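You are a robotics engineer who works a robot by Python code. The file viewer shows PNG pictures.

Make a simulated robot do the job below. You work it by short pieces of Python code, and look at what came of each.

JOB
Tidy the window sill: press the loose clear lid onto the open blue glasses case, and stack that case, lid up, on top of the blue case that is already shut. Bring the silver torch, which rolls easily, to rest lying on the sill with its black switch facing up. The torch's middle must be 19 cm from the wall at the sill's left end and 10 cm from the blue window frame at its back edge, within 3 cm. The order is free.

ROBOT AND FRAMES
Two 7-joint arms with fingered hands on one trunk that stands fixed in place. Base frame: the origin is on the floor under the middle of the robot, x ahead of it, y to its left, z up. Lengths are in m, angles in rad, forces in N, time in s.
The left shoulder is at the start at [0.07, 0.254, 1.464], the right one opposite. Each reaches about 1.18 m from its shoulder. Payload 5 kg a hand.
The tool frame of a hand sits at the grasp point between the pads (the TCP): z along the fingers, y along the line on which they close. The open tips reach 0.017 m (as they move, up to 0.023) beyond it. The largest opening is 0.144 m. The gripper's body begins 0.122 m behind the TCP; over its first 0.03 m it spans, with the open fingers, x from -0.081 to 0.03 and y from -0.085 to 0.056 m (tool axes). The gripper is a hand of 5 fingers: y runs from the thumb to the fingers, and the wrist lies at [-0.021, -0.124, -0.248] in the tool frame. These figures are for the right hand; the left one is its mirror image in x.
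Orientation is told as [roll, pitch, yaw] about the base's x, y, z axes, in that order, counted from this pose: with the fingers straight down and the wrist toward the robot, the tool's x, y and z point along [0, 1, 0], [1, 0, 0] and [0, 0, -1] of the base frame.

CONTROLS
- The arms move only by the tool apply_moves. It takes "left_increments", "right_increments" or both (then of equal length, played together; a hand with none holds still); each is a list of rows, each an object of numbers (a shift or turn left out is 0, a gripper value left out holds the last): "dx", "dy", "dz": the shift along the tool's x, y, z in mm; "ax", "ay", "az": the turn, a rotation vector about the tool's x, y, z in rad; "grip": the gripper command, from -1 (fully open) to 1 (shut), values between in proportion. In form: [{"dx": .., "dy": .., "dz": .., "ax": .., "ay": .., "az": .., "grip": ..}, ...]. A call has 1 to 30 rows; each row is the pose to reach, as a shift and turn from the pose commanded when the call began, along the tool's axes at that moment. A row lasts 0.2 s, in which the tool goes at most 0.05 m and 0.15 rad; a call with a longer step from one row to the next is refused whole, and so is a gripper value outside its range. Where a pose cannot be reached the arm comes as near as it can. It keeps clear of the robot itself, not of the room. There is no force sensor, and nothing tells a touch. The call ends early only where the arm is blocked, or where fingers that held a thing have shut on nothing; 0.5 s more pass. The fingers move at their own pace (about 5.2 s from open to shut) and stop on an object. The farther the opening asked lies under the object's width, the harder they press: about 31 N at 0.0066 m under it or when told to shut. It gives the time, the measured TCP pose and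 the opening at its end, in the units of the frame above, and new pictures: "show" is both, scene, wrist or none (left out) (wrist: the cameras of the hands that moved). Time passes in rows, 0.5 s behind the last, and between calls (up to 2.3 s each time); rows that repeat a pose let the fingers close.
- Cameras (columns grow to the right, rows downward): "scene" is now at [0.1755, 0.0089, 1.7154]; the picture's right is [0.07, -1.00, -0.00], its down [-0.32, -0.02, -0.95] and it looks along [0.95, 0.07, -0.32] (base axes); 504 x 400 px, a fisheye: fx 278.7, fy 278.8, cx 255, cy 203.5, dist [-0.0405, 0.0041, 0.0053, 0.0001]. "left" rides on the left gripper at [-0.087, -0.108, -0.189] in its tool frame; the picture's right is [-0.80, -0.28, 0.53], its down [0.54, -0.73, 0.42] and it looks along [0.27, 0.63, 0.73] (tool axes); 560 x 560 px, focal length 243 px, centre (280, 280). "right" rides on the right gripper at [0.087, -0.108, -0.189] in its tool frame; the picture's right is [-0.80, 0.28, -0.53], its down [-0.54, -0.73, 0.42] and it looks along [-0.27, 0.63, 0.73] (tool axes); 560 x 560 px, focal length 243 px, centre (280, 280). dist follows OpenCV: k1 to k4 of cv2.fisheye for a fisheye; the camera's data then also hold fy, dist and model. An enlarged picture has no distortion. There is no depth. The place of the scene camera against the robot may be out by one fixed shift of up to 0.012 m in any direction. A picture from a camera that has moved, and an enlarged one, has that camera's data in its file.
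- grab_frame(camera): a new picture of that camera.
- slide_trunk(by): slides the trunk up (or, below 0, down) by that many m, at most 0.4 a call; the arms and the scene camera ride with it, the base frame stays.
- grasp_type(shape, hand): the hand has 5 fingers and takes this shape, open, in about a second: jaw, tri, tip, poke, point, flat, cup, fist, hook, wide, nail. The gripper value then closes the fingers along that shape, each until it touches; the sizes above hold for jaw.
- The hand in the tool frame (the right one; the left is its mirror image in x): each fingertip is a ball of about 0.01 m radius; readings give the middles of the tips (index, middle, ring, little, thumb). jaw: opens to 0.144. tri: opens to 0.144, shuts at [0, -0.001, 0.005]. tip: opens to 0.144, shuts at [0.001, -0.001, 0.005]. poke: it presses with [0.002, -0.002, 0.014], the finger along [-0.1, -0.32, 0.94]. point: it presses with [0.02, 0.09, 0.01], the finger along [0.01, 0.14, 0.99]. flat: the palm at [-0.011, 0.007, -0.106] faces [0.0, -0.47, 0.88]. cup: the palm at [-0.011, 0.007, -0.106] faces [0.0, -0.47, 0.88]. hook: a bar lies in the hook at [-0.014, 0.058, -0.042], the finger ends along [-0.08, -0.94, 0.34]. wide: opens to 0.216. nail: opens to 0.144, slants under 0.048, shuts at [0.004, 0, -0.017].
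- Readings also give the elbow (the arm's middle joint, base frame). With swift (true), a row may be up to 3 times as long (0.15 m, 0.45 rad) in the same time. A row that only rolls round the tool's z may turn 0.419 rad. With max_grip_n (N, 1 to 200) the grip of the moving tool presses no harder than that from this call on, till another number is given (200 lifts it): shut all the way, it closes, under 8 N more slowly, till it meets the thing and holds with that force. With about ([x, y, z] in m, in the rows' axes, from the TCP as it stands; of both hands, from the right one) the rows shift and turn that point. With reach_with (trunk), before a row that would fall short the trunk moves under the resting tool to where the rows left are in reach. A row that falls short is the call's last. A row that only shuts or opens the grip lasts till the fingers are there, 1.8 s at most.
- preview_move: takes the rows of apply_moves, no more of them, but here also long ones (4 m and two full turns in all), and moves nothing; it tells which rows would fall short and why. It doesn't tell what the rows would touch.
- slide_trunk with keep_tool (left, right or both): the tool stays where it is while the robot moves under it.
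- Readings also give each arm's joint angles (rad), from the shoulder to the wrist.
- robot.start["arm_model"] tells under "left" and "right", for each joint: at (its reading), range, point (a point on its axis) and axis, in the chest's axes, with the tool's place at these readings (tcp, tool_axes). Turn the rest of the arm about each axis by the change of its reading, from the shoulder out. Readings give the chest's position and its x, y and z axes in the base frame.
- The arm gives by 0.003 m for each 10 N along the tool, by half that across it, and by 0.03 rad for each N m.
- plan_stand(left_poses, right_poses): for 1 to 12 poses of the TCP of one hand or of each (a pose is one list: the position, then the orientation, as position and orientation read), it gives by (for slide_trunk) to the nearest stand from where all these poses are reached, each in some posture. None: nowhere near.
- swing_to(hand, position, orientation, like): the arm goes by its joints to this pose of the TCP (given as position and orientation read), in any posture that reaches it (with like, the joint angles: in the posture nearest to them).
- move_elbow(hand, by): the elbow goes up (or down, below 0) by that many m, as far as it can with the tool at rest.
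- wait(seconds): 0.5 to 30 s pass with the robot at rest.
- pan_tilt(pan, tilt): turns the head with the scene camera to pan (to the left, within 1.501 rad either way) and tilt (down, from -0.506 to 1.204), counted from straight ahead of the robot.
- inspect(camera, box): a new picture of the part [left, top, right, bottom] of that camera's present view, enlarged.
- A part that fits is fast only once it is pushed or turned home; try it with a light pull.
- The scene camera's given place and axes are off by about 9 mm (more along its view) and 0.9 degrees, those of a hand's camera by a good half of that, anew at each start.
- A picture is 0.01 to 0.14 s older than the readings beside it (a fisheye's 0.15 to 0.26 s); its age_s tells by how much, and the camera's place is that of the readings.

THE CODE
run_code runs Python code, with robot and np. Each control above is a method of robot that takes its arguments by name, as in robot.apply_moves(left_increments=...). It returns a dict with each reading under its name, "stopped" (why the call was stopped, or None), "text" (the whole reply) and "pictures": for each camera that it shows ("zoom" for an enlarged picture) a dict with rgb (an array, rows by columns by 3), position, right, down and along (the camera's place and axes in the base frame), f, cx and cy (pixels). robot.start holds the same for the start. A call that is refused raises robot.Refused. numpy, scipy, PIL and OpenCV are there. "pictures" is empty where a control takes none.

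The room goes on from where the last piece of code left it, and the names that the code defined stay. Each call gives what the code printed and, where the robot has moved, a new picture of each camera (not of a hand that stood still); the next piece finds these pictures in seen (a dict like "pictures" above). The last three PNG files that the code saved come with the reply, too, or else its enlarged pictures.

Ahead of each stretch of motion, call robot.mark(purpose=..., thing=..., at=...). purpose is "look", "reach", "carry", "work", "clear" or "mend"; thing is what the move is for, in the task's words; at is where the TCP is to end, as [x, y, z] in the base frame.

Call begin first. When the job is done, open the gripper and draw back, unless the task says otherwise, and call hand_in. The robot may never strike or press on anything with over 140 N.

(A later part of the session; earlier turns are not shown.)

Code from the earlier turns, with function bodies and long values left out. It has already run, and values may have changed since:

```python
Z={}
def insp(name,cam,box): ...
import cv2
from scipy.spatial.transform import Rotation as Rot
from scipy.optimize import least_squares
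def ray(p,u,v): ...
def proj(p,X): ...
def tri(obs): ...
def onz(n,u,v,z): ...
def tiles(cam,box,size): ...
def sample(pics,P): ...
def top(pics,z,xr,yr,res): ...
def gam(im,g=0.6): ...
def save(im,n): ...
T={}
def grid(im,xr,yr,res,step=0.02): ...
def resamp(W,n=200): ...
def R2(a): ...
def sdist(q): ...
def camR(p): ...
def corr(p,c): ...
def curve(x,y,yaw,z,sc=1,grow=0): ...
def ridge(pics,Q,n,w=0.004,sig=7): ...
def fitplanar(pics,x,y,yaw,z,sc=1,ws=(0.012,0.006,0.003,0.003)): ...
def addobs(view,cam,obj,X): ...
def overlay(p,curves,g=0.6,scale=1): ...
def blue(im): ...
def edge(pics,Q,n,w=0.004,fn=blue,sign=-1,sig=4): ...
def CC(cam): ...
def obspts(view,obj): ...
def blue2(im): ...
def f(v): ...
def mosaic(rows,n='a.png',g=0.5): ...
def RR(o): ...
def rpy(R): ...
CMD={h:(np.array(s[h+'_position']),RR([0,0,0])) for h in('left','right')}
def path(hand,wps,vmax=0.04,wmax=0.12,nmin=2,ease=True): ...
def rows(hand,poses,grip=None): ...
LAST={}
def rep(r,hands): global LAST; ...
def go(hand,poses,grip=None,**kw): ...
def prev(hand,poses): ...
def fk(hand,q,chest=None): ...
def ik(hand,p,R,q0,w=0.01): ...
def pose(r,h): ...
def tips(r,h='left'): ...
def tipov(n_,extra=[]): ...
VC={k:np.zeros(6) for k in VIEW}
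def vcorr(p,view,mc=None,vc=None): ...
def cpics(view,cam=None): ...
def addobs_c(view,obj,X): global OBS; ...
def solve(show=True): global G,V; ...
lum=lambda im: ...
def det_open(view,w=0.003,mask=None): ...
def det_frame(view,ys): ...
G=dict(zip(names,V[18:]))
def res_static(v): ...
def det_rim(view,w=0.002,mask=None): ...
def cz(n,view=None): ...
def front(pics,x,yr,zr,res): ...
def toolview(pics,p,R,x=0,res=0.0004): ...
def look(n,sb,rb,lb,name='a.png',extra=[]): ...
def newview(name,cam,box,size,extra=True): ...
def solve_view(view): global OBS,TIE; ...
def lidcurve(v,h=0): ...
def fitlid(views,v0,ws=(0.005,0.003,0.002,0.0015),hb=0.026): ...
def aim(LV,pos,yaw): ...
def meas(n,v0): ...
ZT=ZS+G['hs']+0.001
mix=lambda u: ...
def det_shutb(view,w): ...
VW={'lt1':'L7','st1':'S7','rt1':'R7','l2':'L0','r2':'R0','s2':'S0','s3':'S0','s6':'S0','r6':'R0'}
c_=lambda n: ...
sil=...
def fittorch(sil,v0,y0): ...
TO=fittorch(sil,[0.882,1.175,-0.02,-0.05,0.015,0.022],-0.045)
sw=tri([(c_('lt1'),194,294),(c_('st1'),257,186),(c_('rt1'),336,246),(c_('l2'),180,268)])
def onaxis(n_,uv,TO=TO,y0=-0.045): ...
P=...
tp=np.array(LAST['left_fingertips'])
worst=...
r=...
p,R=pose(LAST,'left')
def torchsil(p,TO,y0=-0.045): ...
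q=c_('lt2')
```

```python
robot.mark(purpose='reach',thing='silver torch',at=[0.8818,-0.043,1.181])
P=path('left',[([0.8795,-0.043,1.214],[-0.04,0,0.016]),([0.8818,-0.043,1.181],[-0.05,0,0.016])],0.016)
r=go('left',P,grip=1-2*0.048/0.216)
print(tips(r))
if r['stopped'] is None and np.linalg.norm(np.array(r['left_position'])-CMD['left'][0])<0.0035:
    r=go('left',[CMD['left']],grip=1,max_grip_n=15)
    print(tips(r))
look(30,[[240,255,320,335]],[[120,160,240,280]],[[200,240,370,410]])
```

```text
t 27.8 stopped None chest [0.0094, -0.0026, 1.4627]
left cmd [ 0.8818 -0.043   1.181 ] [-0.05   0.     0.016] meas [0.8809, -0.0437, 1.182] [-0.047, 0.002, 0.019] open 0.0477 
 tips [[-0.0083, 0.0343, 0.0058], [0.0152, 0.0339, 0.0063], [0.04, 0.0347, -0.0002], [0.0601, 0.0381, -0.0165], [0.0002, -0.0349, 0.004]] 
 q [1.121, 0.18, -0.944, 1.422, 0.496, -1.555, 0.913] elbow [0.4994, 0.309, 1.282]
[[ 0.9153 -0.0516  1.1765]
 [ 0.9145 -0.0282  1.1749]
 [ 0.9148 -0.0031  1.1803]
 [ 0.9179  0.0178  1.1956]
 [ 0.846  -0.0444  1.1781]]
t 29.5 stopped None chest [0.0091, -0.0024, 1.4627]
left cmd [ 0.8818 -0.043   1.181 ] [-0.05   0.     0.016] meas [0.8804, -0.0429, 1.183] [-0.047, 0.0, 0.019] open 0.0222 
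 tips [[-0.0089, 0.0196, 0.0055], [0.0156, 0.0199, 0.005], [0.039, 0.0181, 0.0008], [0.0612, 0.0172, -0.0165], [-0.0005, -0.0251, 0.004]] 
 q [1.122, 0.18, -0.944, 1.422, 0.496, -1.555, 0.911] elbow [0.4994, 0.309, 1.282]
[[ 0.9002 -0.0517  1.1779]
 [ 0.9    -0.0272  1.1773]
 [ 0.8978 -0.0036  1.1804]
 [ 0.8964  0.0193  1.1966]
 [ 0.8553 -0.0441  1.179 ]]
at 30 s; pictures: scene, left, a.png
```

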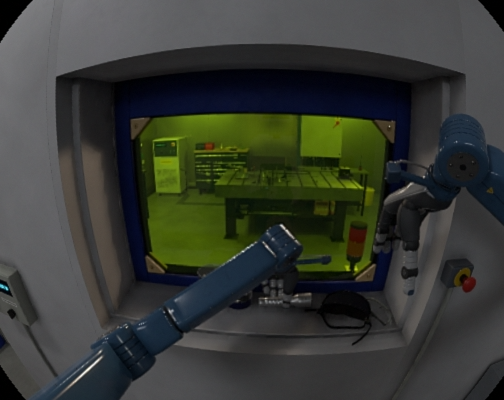

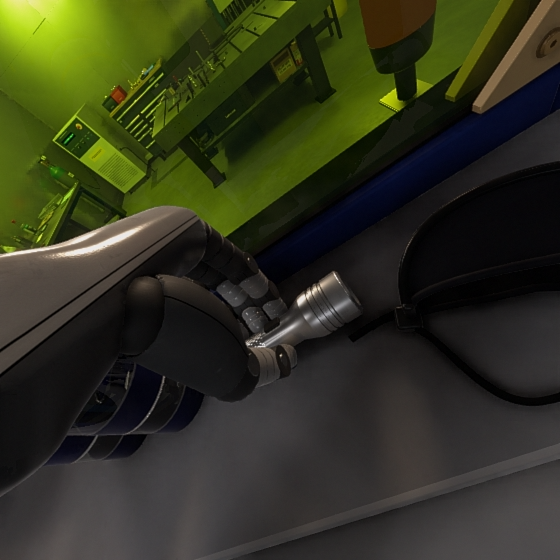

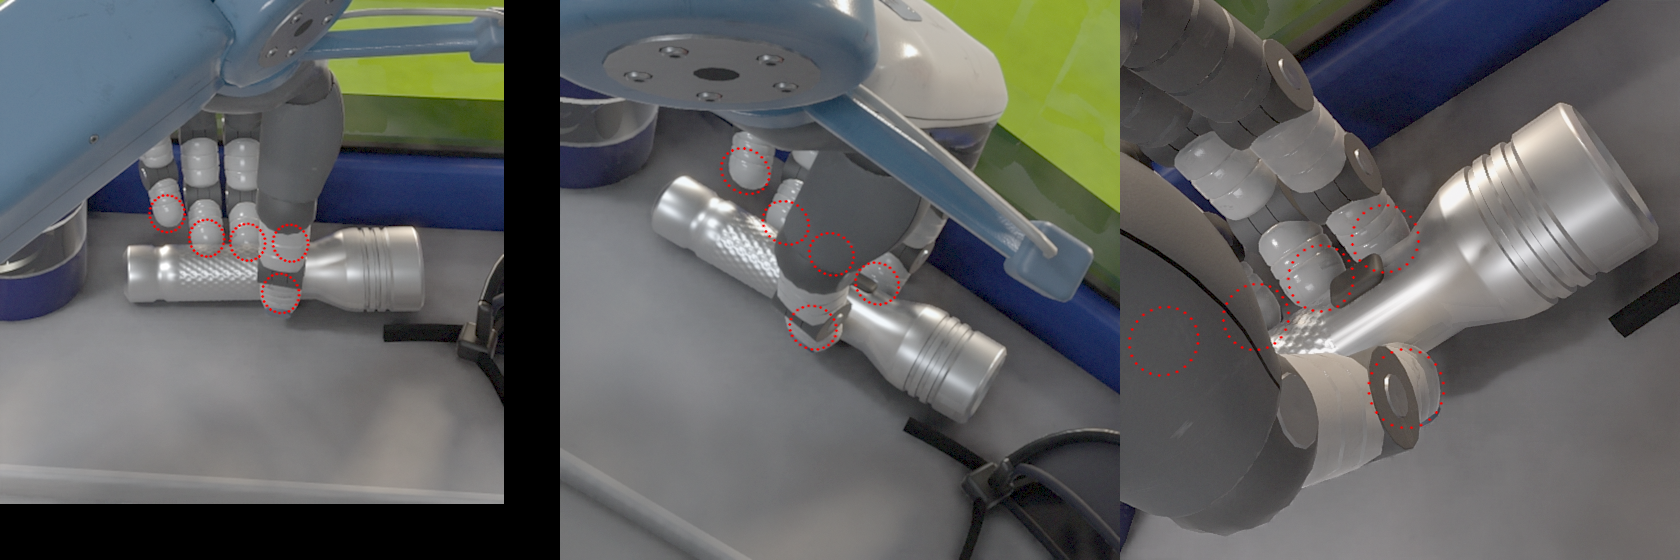

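```python
newview('L10','left',[230,250,380,400],150,False);Z['lt3']=T['L10'][0];VW['lt3']='L10'
newview('R10','right',[130,180,220,270],90,False);Z['rt3']=T['R10'][0];VW['rt3']='R10';VC['R10']=VC['R7'].copy()
newview('S10','scene',[252,270,318,336],66,False);Z['st3']=T['S10'][0];VW['st3']='S10';VC['S10']=VC['S7'].copy()
ims=[]
for k in('lt3','st3','rt3'):
    q=c_(k);im=overlay(q,[(torchsil(q,TO),(0,255,0)),(sw[0],(255,0,0))]);ims.append(cv2.copyMakeBorder(im,0,560-im.shape[0],0,560-im.shape[1],0))
save(np.hstack(ims),'a.png')
GRIPR=LAST
```

```text
at 30 s; pictures: a.png
```

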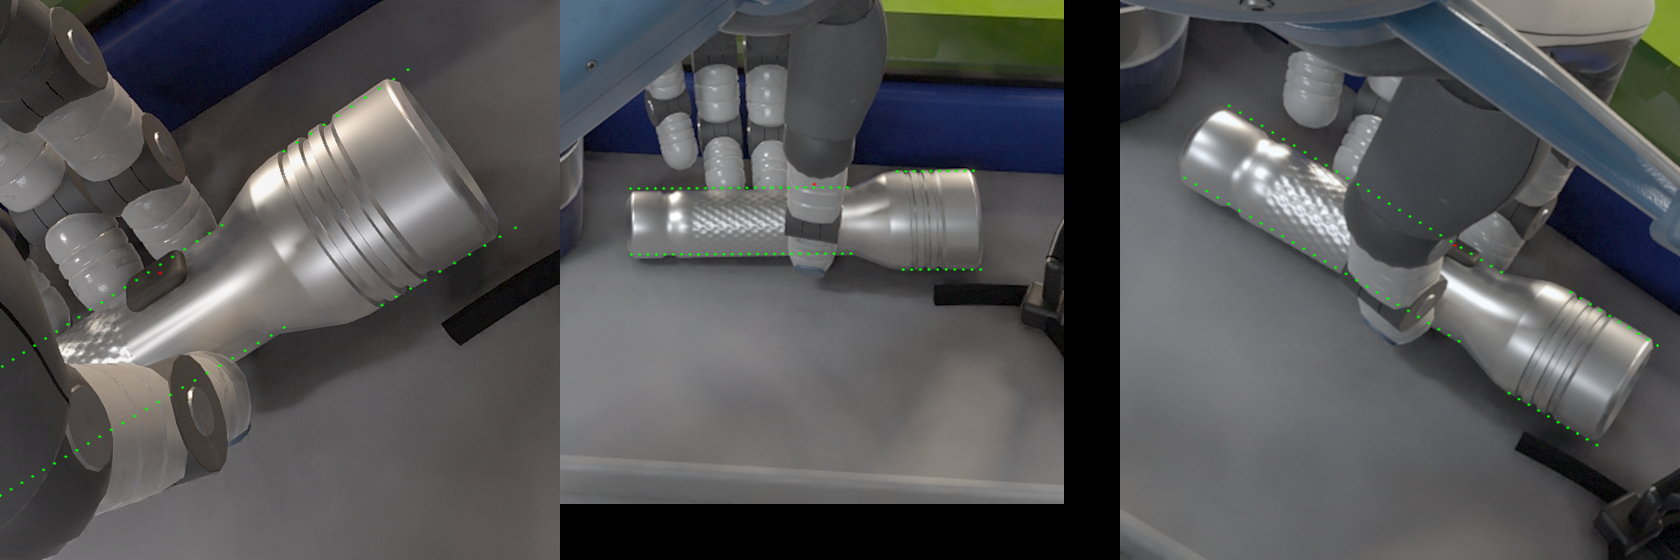

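```python
pG,RG=CMD['left']
mid0=np.array([0.8808,-0.0405,1.1734]);ax0=np.array([-0.03,1,-0.053]);ax0/=np.linalg.norm(ax0)
dR=Rot.from_euler('z',-0.38).as_matrix()@Rot.from_rotvec(-0.2*ax0).as_matrix()
midT=np.array([0.8506,0.315,1.1734]);pT=midT+dR@(pG+[0,0,0.001]-mid0);RT=dR@RG
print(pT,rpy(RT),pT+np.array(GRIPR['left_fingertips'])@RT.T)
q,e=ik('left',pT,RT,np.array(LAST['left_joint angles']));print(q,fk('left',q)[2][3:])
robot.mark(purpose='carry',thing='silver torch',at=pT.tolist())
r=go('left',path('left',[(pG+[-0.003,0,0.012],RG),(pG+[-0.014,0,0.028],RG)],0.014))
look(31,[[240,255,320,335]],[[120,160,240,280]],[[200,240,370,410]])
```

```text
[0.849  0.3129 1.182 ] [-0.0482 -0.1997 -0.3536] [[0.8648 0.2973 1.1809]
 [0.8737 0.3201 1.1803]
 [0.8796 0.3431 1.183 ]
 [0.8837 0.3661 1.1987]
 [0.8264 0.3205 1.1731]]
[ 0.8258  0.8336 -0.6272  1.6911  0.9958 -1.0925  0.2053] [[0.3326 0.5866 1.2614]
 [0.4645 0.5443 1.2956]
 [0.7002 0.4031 1.3994]
 [0.7381 0.3869 1.3629]]
t 31.0 stopped None chest [0.0097, -0.0026, 1.4629]
left cmd [ 0.8678 -0.043   1.209 ] [-0.05   0.     0.016] meas [0.8669, -0.0418, 1.2101] [-0.047, 0.0, 0.019] open 0.0214 
 tips [[-0.0074, 0.0203, 0.0061], [0.0156, 0.0199, 0.005], [0.039, 0.0157, 0.0001], [0.0612, 0.0172, -0.0165], [-0.0005, -0.0251, 0.004]] 
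 q [1.147, 0.192, -0.942, 1.477, 0.52, -1.611, 0.93] elbow [0.4999, 0.3139, 1.2911]
at 31 s; pictures: scene, left, a.png
```

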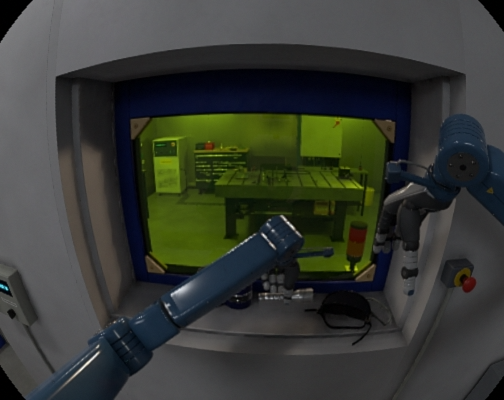

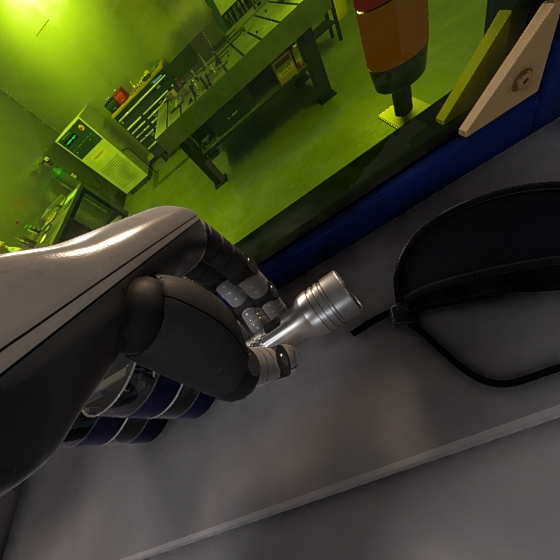

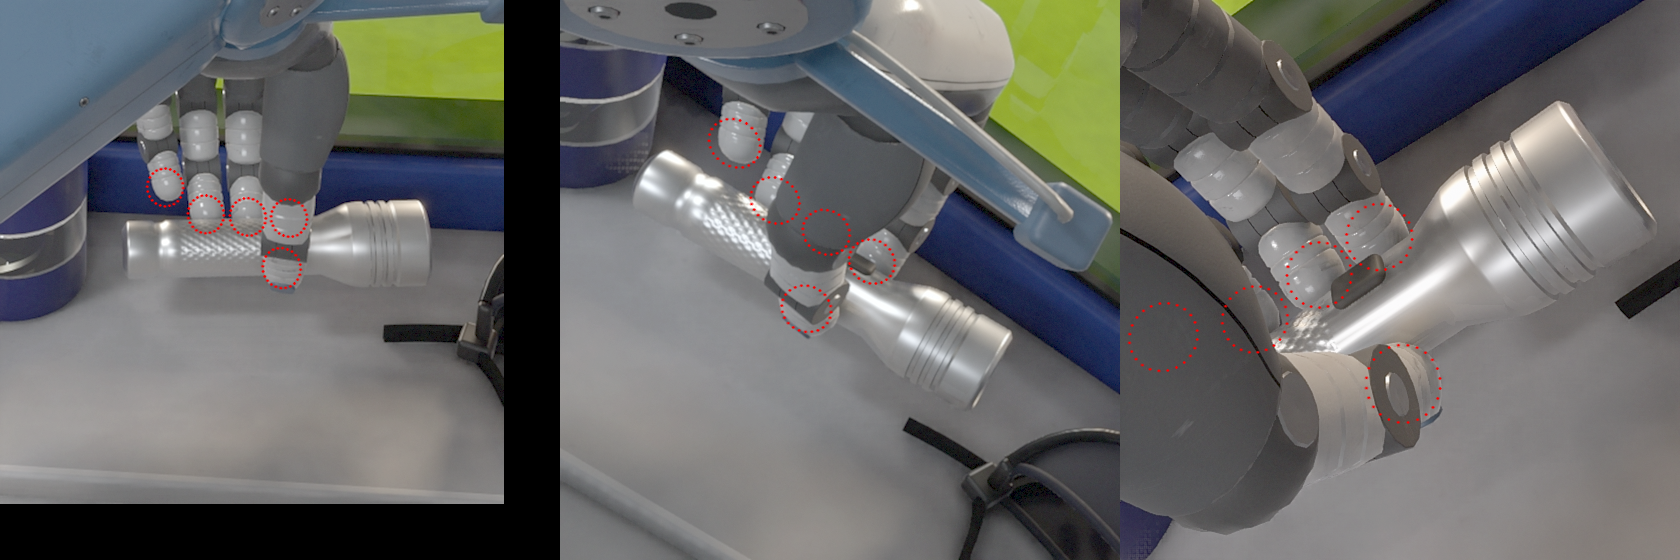

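```python
print('corner',onz(c_('s3'),95,358,1.144),onz(c_('s3'),145,298,1.144))
dR=Rot.from_euler('z',-0.32).as_matrix()@Rot.from_rotvec(-0.2*ax0).as_matrix()
midT=np.array([0.8495,0.315,1.1734]);pT=midT+dR@(pG+[0,0,0.001]-mid0);RT=dR@RG
mix=lambda u:RG@Rot.from_rotvec(u*Rot.from_matrix(RG.T@RT).as_rotvec()).as_matrix()
P=path('left',[([0.815,-0.02,1.265],mix(0.2)),([0.795,0.07,1.29],mix(0.45)),([0.795,0.20,1.288],mix(0.7)),([0.822,0.295,1.25],mix(0.95)),(pT+[0,0,0.008],RT)],0.033)
tl=np.array([RG.T@(mid0+t*ax0-pG) for t in np.linspace(-0.07,0.075,9)]);rad=np.array([.024]*3+[.016]*6)
hp=np.array([[x,y,z] for x in(-0.01,0.016,0.04,0.062) for y,z in((0.02,0.005),(0.045,-0.018),(0.068,-0.05))]);pts=np.vstack([tl,hp]);rad=np.r_[rad,[0.012]*12]
q=np.array(LAST['left_joint angles']);m1=m2=1
for p,R in P:
    X=p+pts@R.T;d=sdist((X[:,:2]-[G['shutx'],G['shuty']])/G['sc'])*G['sc'];cl=(np.hypot(np.maximum(d,0),np.maximum(X[:,2]-1.27,0))-rad).min()
    q,e=ik('left',p,R,q);J=fk('left',q)[2];seg=J[3]+np.linspace(0,1,30)[:,None]*(J[5]-J[3]);dw=np.hypot(np.maximum(0.675-seg[:,0],0),np.maximum(0.505-seg[:,1],0)).min()
    m1=min(m1,cl);m2=min(m2,dw);print(p,round(cl,3),round(dw,3))
r=prev('left',P)
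if m1>0.012 and m2>0.08 and 'every row' in r['text']:
    robot.mark(purpose='carry',thing='silver torch',at=pT.tolist())
    r=go('left',P)
    look(32,[[70,220,200,350]],[[0,40,120,160]],[[200,240,370,410]])
```

```text
corner [0.6787 0.5093 1.144 ] [0.741  0.5104 1.144 ]
[ 0.8603 -0.0426  1.2168] 0.023 0.257
[ 0.8455 -0.0395  1.2322] 0.027 0.251
[ 0.8244 -0.0291  1.2544] 0.024 0.241
[ 0.8088 -0.0079  1.2725] 0.019 0.229
[0.8005 0.0216 1.2829] 0.017 0.22
[0.7958 0.0531 1.2889] 0.017 0.216
[0.795  0.0854 1.29  ] 0.022 0.212
[0.795  0.1179 1.2897] 0.018 0.206
[0.795  0.1503 1.2892] 0.017 0.199
[0.795  0.1827 1.2885] 0.023 0.188
[0.7959 0.215  1.2865] 0.027 0.175
[0.8019 0.2459 1.2788] 0.028 0.156
[0.8112 0.2743 1.2664] 0.03 0.133
[0.8236 0.2969 1.2472] 0.029 0.111
[0.8361 0.3086 1.2198] 0.025 0.097
[0.844  0.3122 1.2   ] 0.021 0.091
[0.848  0.3128 1.19  ] 0.018 0.089
17 every row is in reach
left fingertips at the last pose, as now bent (base frame): [[0.864, 0.3, 1.19], [0.871, 0.323, 1.19], [0.873, 0.346, 1.193], [0.878, 0.369, 1.209], [0.824, 0.319, 1.183]]
t 35.4 stopped None chest [0.0088, 0.0006, 1.4633]
left cmd [0.848  0.3128 1.19  ] [-0.0482 -0.1997 -0.2936] meas [0.8473, 0.3134, 1.192] [-0.053, -0.197, -0.291] open 0.0206 
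 tips [[-0.0084, 0.0193, 0.0061], [0.0153, 0.0198, 0.0063], [0.0382, 0.0166, -0.0001], [0.0612, 0.0172, -0.0165], [-0.0002, -0.0258, 0.0044]] 
 q [0.812, 0.827, -0.588, 1.742, 0.932, -1.15, 0.291] elbow [0.3311, 0.5861, 1.2572]
at 35 s; pictures: scene, left, a.png
```

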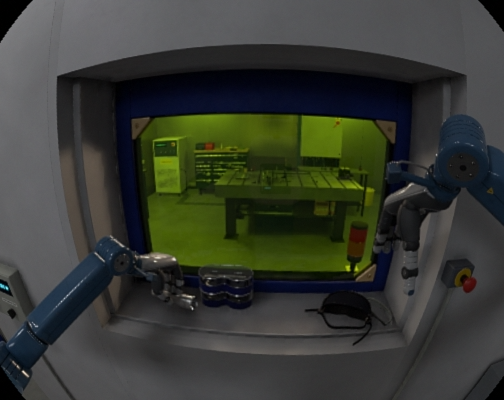

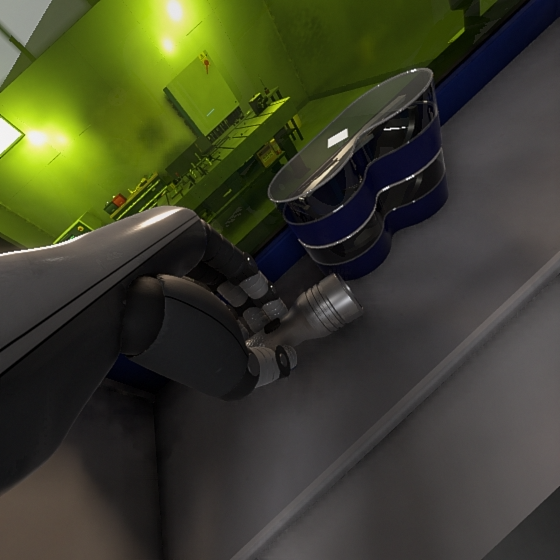

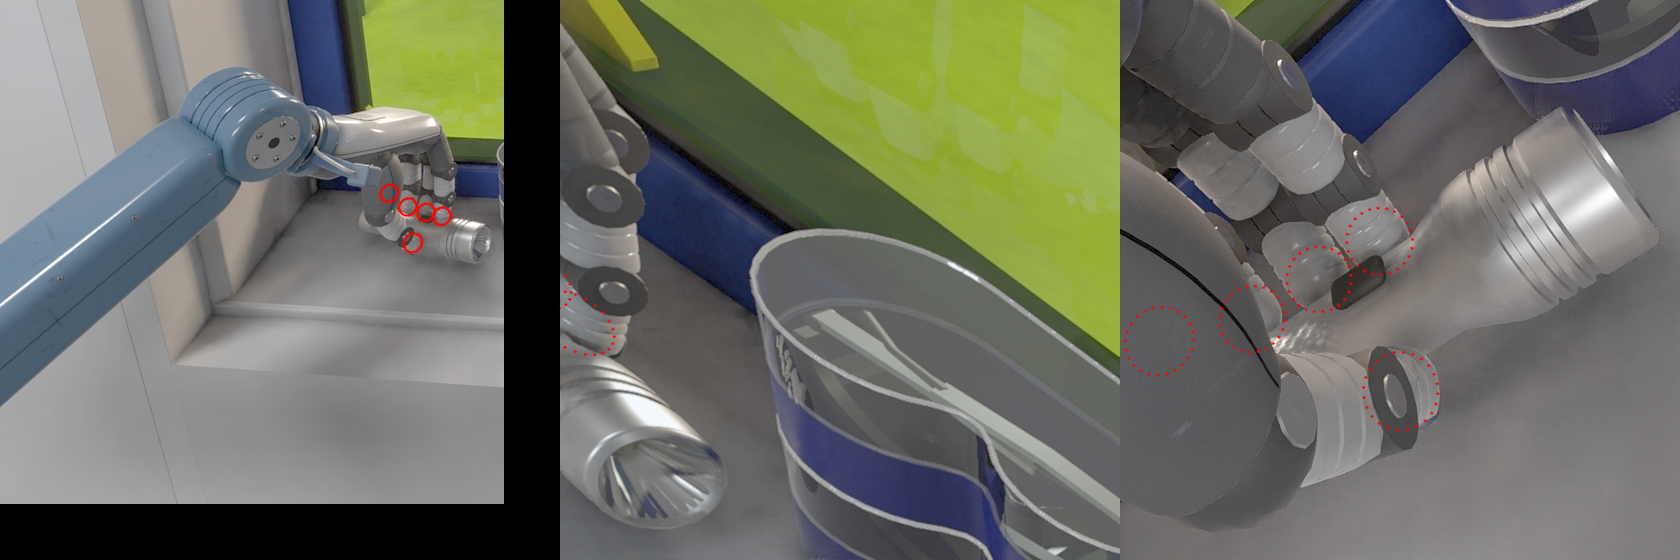

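```python
newview('L11','left',[230,250,380,400],150,False);Z['lt4']=T['L11'][0];VW['lt4']='L11';T['L11']+=tiles('left',[300,130,460,290],160)
newview('R11','right',[0,100,60,160],60,False);Z['rt4']=T['R11'][0];VW['rt4']='R11';VC['R11']=VC['R7'].copy();T['R11']+=tiles('right',[40,110,150,220],110)
newview('S11','scene',[145,275,205,335],60,False);Z['st4']=T['S11'][0];VW['st4']='S11';VC['S11']=VC['S7'].copy();T['S11']+=tiles('scene',[190,255,260,325],70)
for vw in('L11','S11','R11'):
    for w in(0.004,0.002):det_shutb(vw,w);o=solve_view(vw)
    print(vw,o)
def tsil(p,mid,d):
    out=[]
    for t in np.r_[np.arange(-0.022,0.082,0.004),np.arange(-0.08,-0.044,0.004)]:
        c=mid+t*d;m=np.cross(d,c-p['position']);m/=np.linalg.norm(m);rr=TO[4] if t>-0.03 else TO[5];out+=[c+rr*m,c-rr*m]
    return np.array(out)
def tshow(ks,mid,d,name='a.png'):
    ims=[];up=np.array([0,0,1.]);up-=d*(up@d)
    for k in ks:
        q=c_(k);im=overlay(q,[(tsil(q,mid,d),(0,255,0)),(mid-0.0064*d+0.0177*up,(255,0,0))]);ims.append(cv2.copyMakeBorder(im,0,560-im.shape[0],0,560-im.shape[1],0))
    save(np.hstack(ims),name)
tshow(('lt4','st4','rt4'),midT+[0,0,0.008],dR@ax0)
```

```text
L11 (array([ 0.0007,  0.0004, -0.0001,  0.0016, -0.0001,  0.0001]), np.float64(0.09703905218126702))
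S11 (array([ 0.0003,  0.0001, -0.0002,  0.    , -0.0008, -0.0003]), np.float64(0.12545400350199448))
R11 (array([ 0.0004,  0.0008,  0.0002,  0.0014, -0.002 ,  0.0012]), np.float64(0.11790992206367669))
at 35 s; pictures: a.png
```

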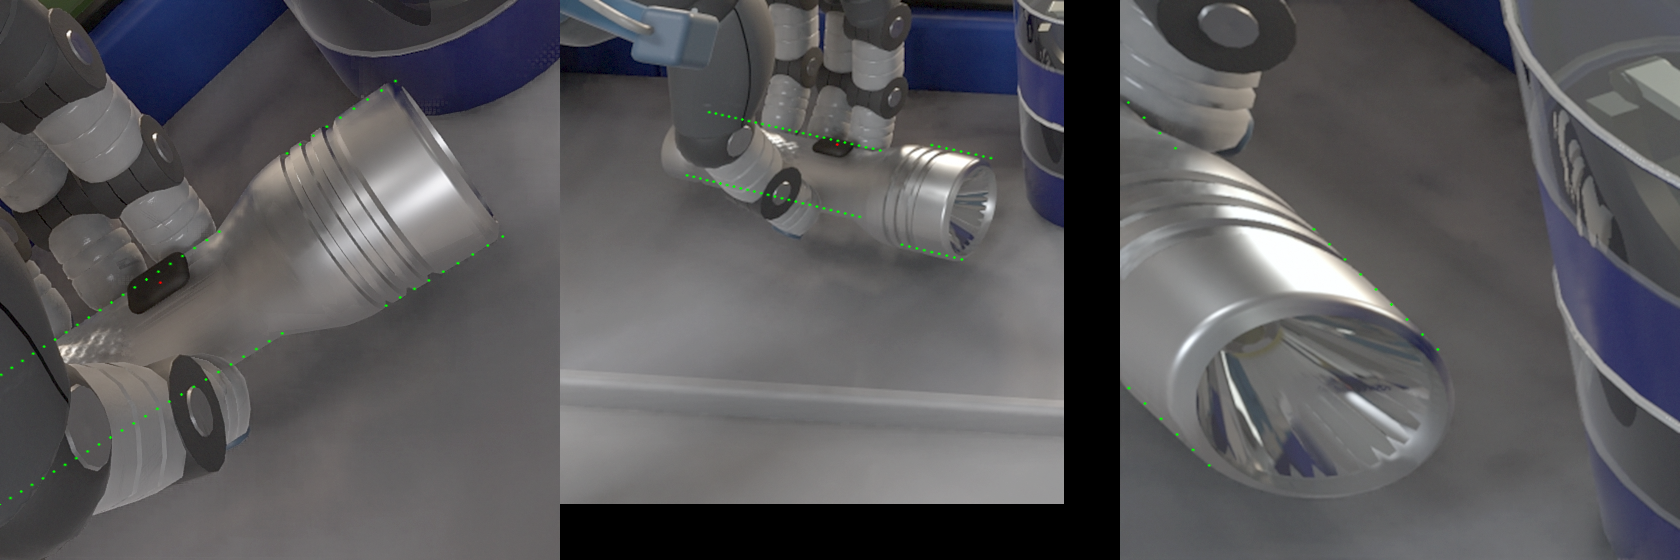

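```python
pD=pT+[0,0,-0.0006]
robot.mark(purpose='carry',thing='silver torch',at=pD.tolist())
r=go('left',path('left',[(pD,RT)],0.004))
robot.mark(purpose='clear',thing='silver torch',at=pD.tolist())
r=go('left',[CMD['left']],grip=1-2*0.046/0.216)
def torchviews(n):
    newview(f'L{n}','left',[230,250,380,400],150,False);Z[f'lt{n}']=T[f'L{n}'][0];VW[f'lt{n}']=f'L{n}';T[f'L{n}']+=tiles('left',[300,130,460,290],160)
    newview(f'R{n}','right',[0,100,60,160],60,False);Z[f'rt{n}']=T[f'R{n}'][0];VW[f'rt{n}']=f'R{n}';VC[f'R{n}']=VC['R7'].copy();T[f'R{n}']+=tiles('right',[40,110,150,220],110)
    newview(f'S{n}','scene',[145,275,205,335],60,False);Z[f'st{n}']=T[f'S{n}'][0];VW[f'st{n}']=f'S{n}';VC[f'S{n}']=VC['S7'].copy();T[f'S{n}']+=tiles('scene',[190,255,260,325],70)
    for k in'LSR':
        for w in(0.004,0.002):det_shutb(f'{k}{n}',w);solve_view(f'{k}{n}')
torchviews(12);tshow(('lt12','st12','rt12'),midT,dR@ax0)
```

```text
t 37.5 stopped None chest [0.0087, 0.0004, 1.4633]
left cmd [0.848  0.3128 1.1814] [-0.0482 -0.1997 -0.2936] meas [0.8467, 0.3126, 1.1841] [-0.051, -0.203, -0.293] open 0.0206 
 tips [[-0.0084, 0.0193, 0.0061], [0.0153, 0.0198, 0.0063], [0.0382, 0.0166, -0.0001], [0.0612, 0.0172, -0.0165], [-0.0002, -0.0258, 0.0044]] 
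 q [0.794, 0.829, -0.588, 1.744, 0.922, -1.131, 0.29] elbow [0.3283, 0.5875, 1.2539]
t 38.9 stopped None chest [0.0085, 0.0004, 1.4633]
left cmd [0.848  0.3128 1.1814] [-0.0482 -0.1997 -0.2936] meas [0.8465, 0.3126, 1.1838] [-0.05, -0.201, -0.293] open 0.0444 
 tips [[-0.008, 0.0328, 0.0054], [0.0148, 0.0334, 0.0061], [0.0399, 0.0341, 0.0009], [0.0605, 0.0371, -0.0164], [0.0003, -0.035, 0.0034]] 
 q [0.796, 0.829, -0.588, 1.744, 0.922, -1.131, 0.29] elbow [0.3283, 0.5875, 1.2539]
at 39 s; pictures: scene, left, a.png
```

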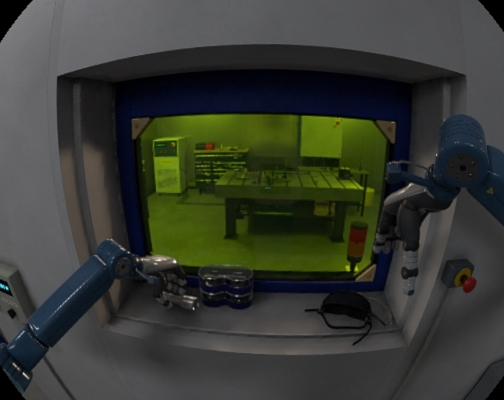

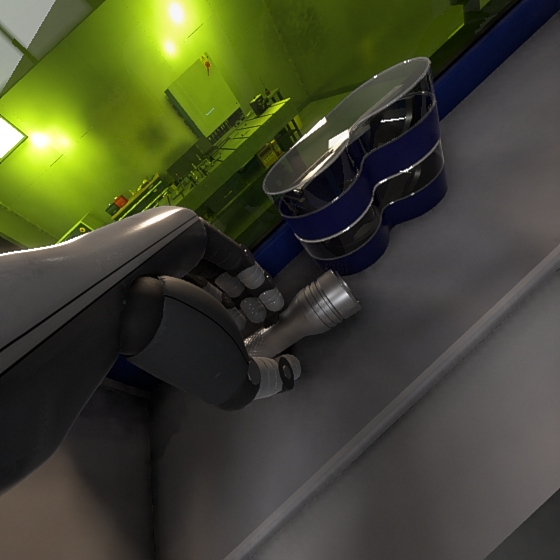

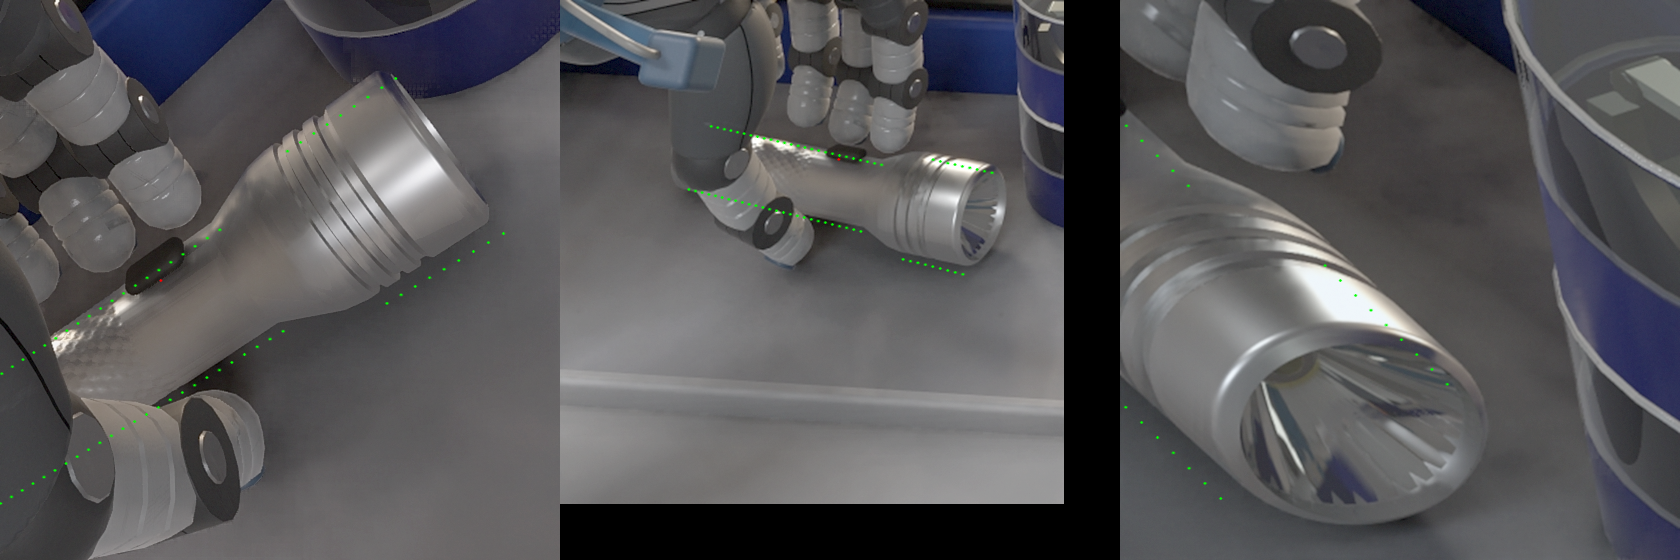

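```python
def fitT(sil,swobs):
    def geo(v):
        d=np.array([-np.sin(v[1]),np.cos(v[1]),-0.053]);d/=np.linalg.norm(d);n=np.array([np.cos(v[1]),np.sin(v[1]),0]);return midT+v[0]*n+[0,0,v[2]],d,n
    def f(v):
        a,d,n=geo(v);out=[]
        for n_,uv,k in sil:
            o,r_=ray(c_(n_),*uv);m=np.cross(d,r_);out.append(abs((o-a)@m)/np.linalg.norm(m)-TO[4+k])
        return np.r_[out,v[2]*2]*1000
    r=least_squares(f,[0.003,-0.29,0]);a,d,n=geo(r.x);S,e=tri([(c_(k),u,v) for k,u,v in swobs])
    print(r.x,r.fun.round(1),'\nmid',a,'switch',S,e,'angle',np.degrees(np.arctan2((S-a)@n,(S-a)@np.cross(n,d))));return a,d
a,d=fitT([('lt12',(345,98),1),('lt12',(460,238),1),('lt12',(90,305),0),('lt12',(200,372),0),('lt12',(260,333),0),('st12',(400,158),1),('st12',(385,259),1),('st12',(215,139),0),('st12',(290,223),0),('rt12',(255,285),1),('rt12',(60,433),1)],[('lt12',154,264),('st12',287,150)])
for X in tips(LAST):print(np.linalg.norm(np.cross(X-a,d))-0.0148-0.01)
A=robot.inspect(camera='left',box=[230,250,380,400]);print(A['time'],np.abs(cv2.GaussianBlur(A['pictures']['zoom']['rgb'].astype(float)-Z['lt12']['rgb'],(0,0),2)).max())
Z['lt13']=A['pictures']['zoom'];VW['lt13']='L12';tshow(('lt13','st12','rt12'),a,d)
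```

```text
[ 0.0028 -0.2622  0.0001] [-0.4 -0.4  0.7  0.1  0.1  0.2 -0.9 -0.5 -0.1 -0.   0.9  0.2] 
mid [0.8522 0.3143 1.1735] switch [0.8558 0.309  1.1902] [0.4, 0.4] angle 16.189668748235206
0.005191579477602114
0.006563483101494566
0.009373119339696848
0.020687684852744373
0.013869725591333011
Traceback (most recent call last):
  File "code39", line 14, in <module>
    A=robot.inspect(camera='left',box=[230,250,380,400]);print(A['time'],np.abs(cv2.GaussianBlur(A['pictures']['zoom']['rgb'].astype(float)-Z['lt12']['rgb'],(0,0),2)).max())
                                                               ~^^^^^^^^
KeyError: 'time'
at 39 s; pictures: 296_zoom.png
```

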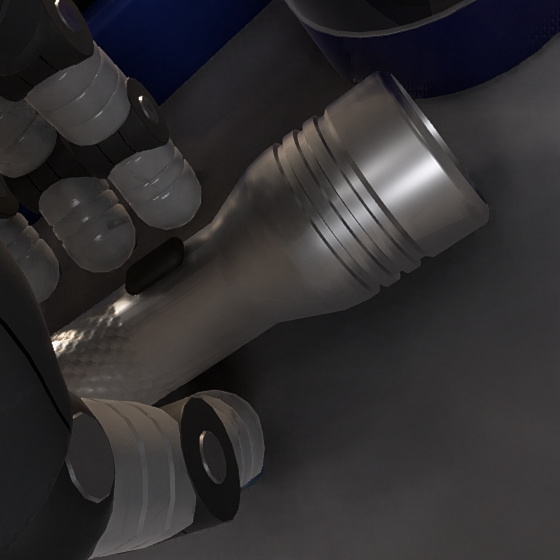

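```python
p0,Rc=CMD['left'];pE=np.array([0.70,0.315,1.34])
robot.mark(purpose='clear',thing='silver torch',at=pE.tolist())
P=path('left',[(p0+[0.001,0,0.04],Rc),(p0+[-0.035,0,0.095],[-0.03,-0.17,-0.22]),(pE,[0,-0.15,-0.1])],0.028)
prev('left',P)
r=go('left',P,grip=1-2*0.144/0.216)
newview('L14','left',[200,130,440,370],120);newview('S14','scene',[145,255,265,335],60);newview('R14','right',[0,90,150,220],75)
VC['S14']=VC['S12'].copy();VC['R14']=VC['R12'].copy()
for k in'LSR':
    for w in(0.004,0.002):det_shutb(k+'14',w);solve_view(k+'14')
look(33,[[140,250,265,375]],[[0,70,160,230]],[[200,150,420,370]])
```

```text
11 every row is in reach
left fingertips at the last pose, as now bent (base frame): [[0.731, 0.304, 1.341], [0.734, 0.327, 1.341], [0.736, 0.351, 1.346], [0.739, 0.373, 1.364], [0.665, 0.319, 1.332]]
t 41.6 stopped None chest [0.0073, 0.0005, 1.4629]
left cmd [0.7   0.315 1.34 ] [ 0.   -0.15 -0.1 ] meas [0.6974, 0.3146, 1.3431] [-0.003, -0.151, -0.102] open 0.144 
 tips [[-0.0099, 0.0813, 0.0027], [0.0172, 0.082, 0.0039], [0.0382, 0.0832, 0.0003], [0.0611, 0.0788, -0.0258], [0.0004, -0.0823, 0.0035]] 
 q [0.939, 0.979, -0.51, 2.164, 0.962, -1.595, 0.698] elbow [0.3106, 0.6333, 1.3246]
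at 42 s; pictures: scene, left, a.png
```

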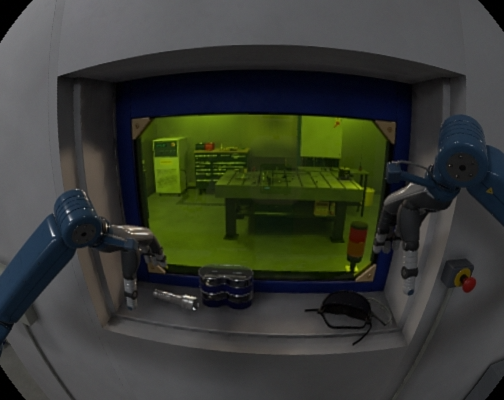

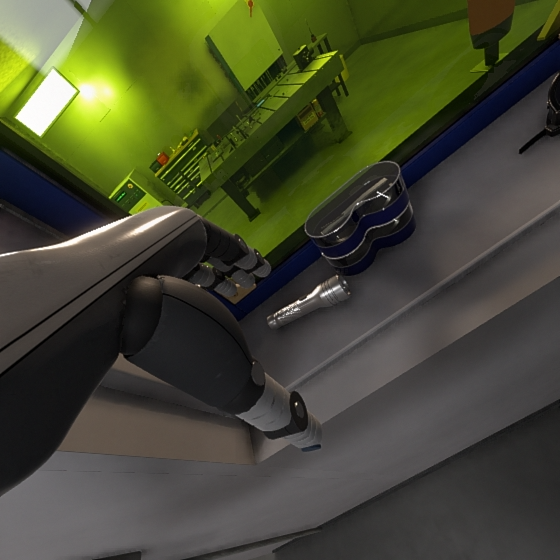

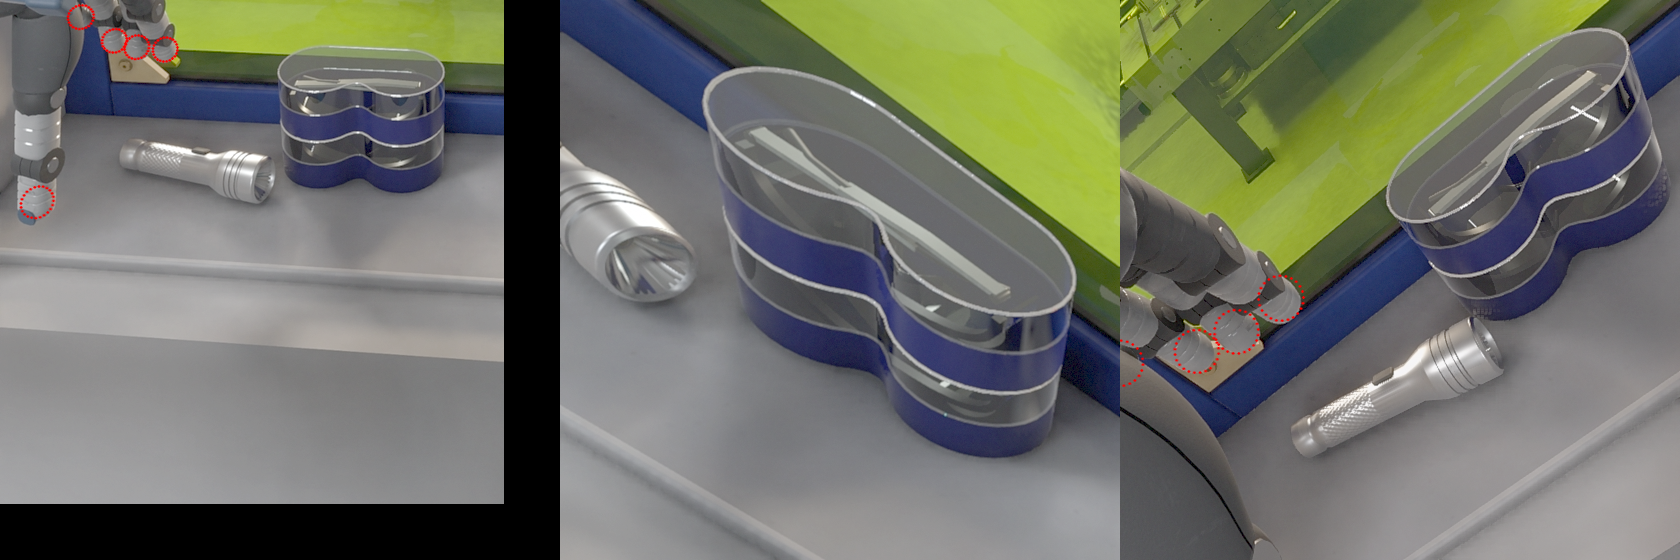

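```python
insp('lt14','left',[255,250,365,360]);VW['lt14']='L14';insp('st14','scene',[145,275,205,335]);VW['st14']='S14';insp('rt14','right',[0,100,60,160]);VW['rt14']='R14'
tshow(('lt14','st14','rt14'),a,d)
print('from wall',0.502-a[1],'from frame',G['frame']-a[0])
LV=fitlid(['L14','S14','R14'],np.array([G['shutx'],G['shuty'],ZT,0,0,0]));print('rel',LV[:3]-[G['shutx'],G['shuty'],ZT])
insp('r5b','right',[180,235,290,345]);insp('lst','left',[298,155,422,279]);mosaic([('r5','r5b','lst')],'b.png')
```

```text
lt14 1238.2 127.3 152.7 (560, 560, 3)
st14 1760.7 822.8 -468.8 (504, 504, 3)
rt14 2270.0 2613.3 1680.0 (560, 560, 3)
from wall 0.1877256385025688 from frame 0.09838583679476565
lid [ 0.8916  0.1492  1.2688  0.001   0.0034 -0.0005  0.0263] [(166, 200), (85, 89), (196, 200), (86, 89), (179, 200), (83, 89)]
rel [-0.0002 -0.0005  0.0008]
r5b 1238.2 509.1 229.1 (560, 560, 3)
lst 1098.4 -81.3 564.5 (560, 560, 3)
at 42 s; pictures: a.png, b.png
```

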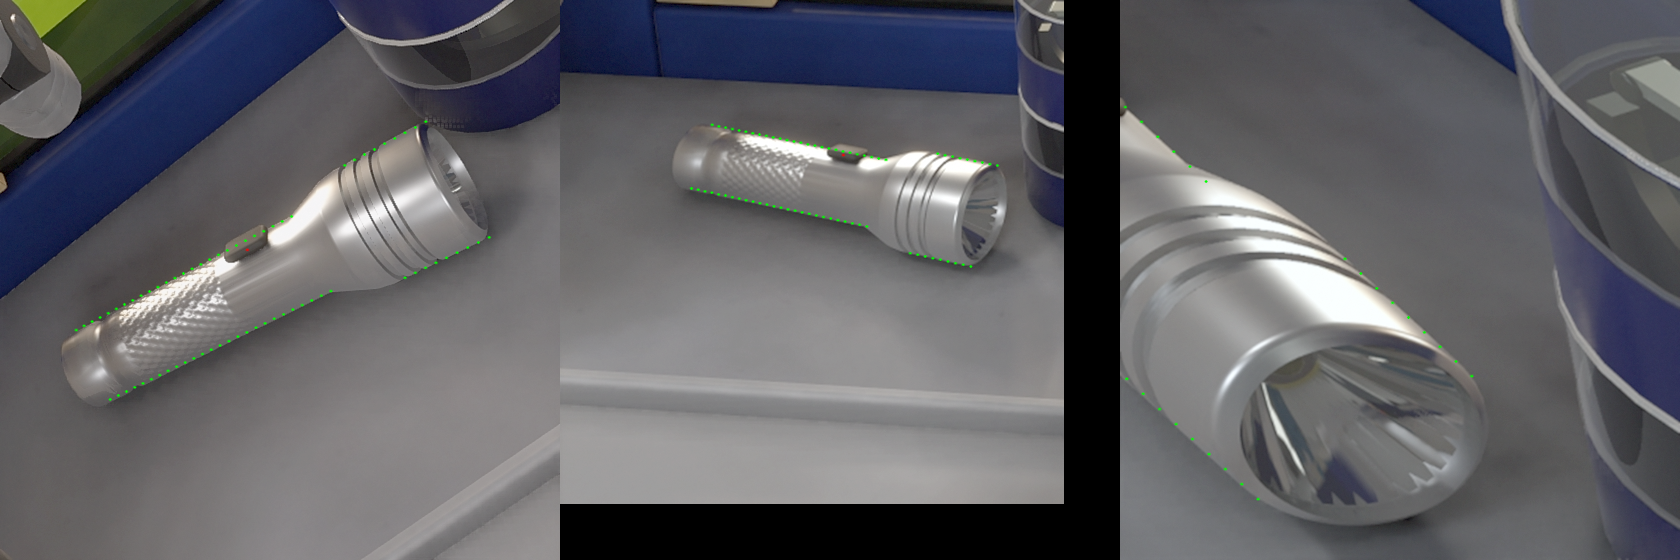

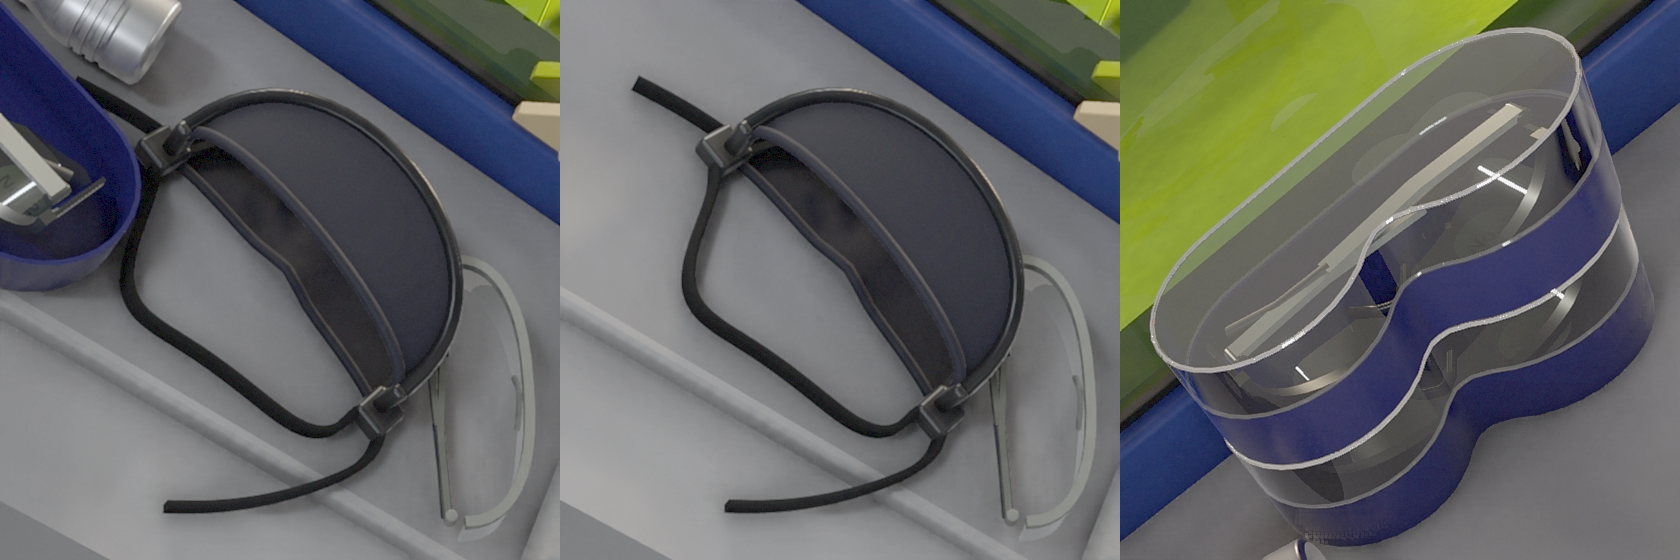

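Request:
hand_in()

```text
Handed in.
```

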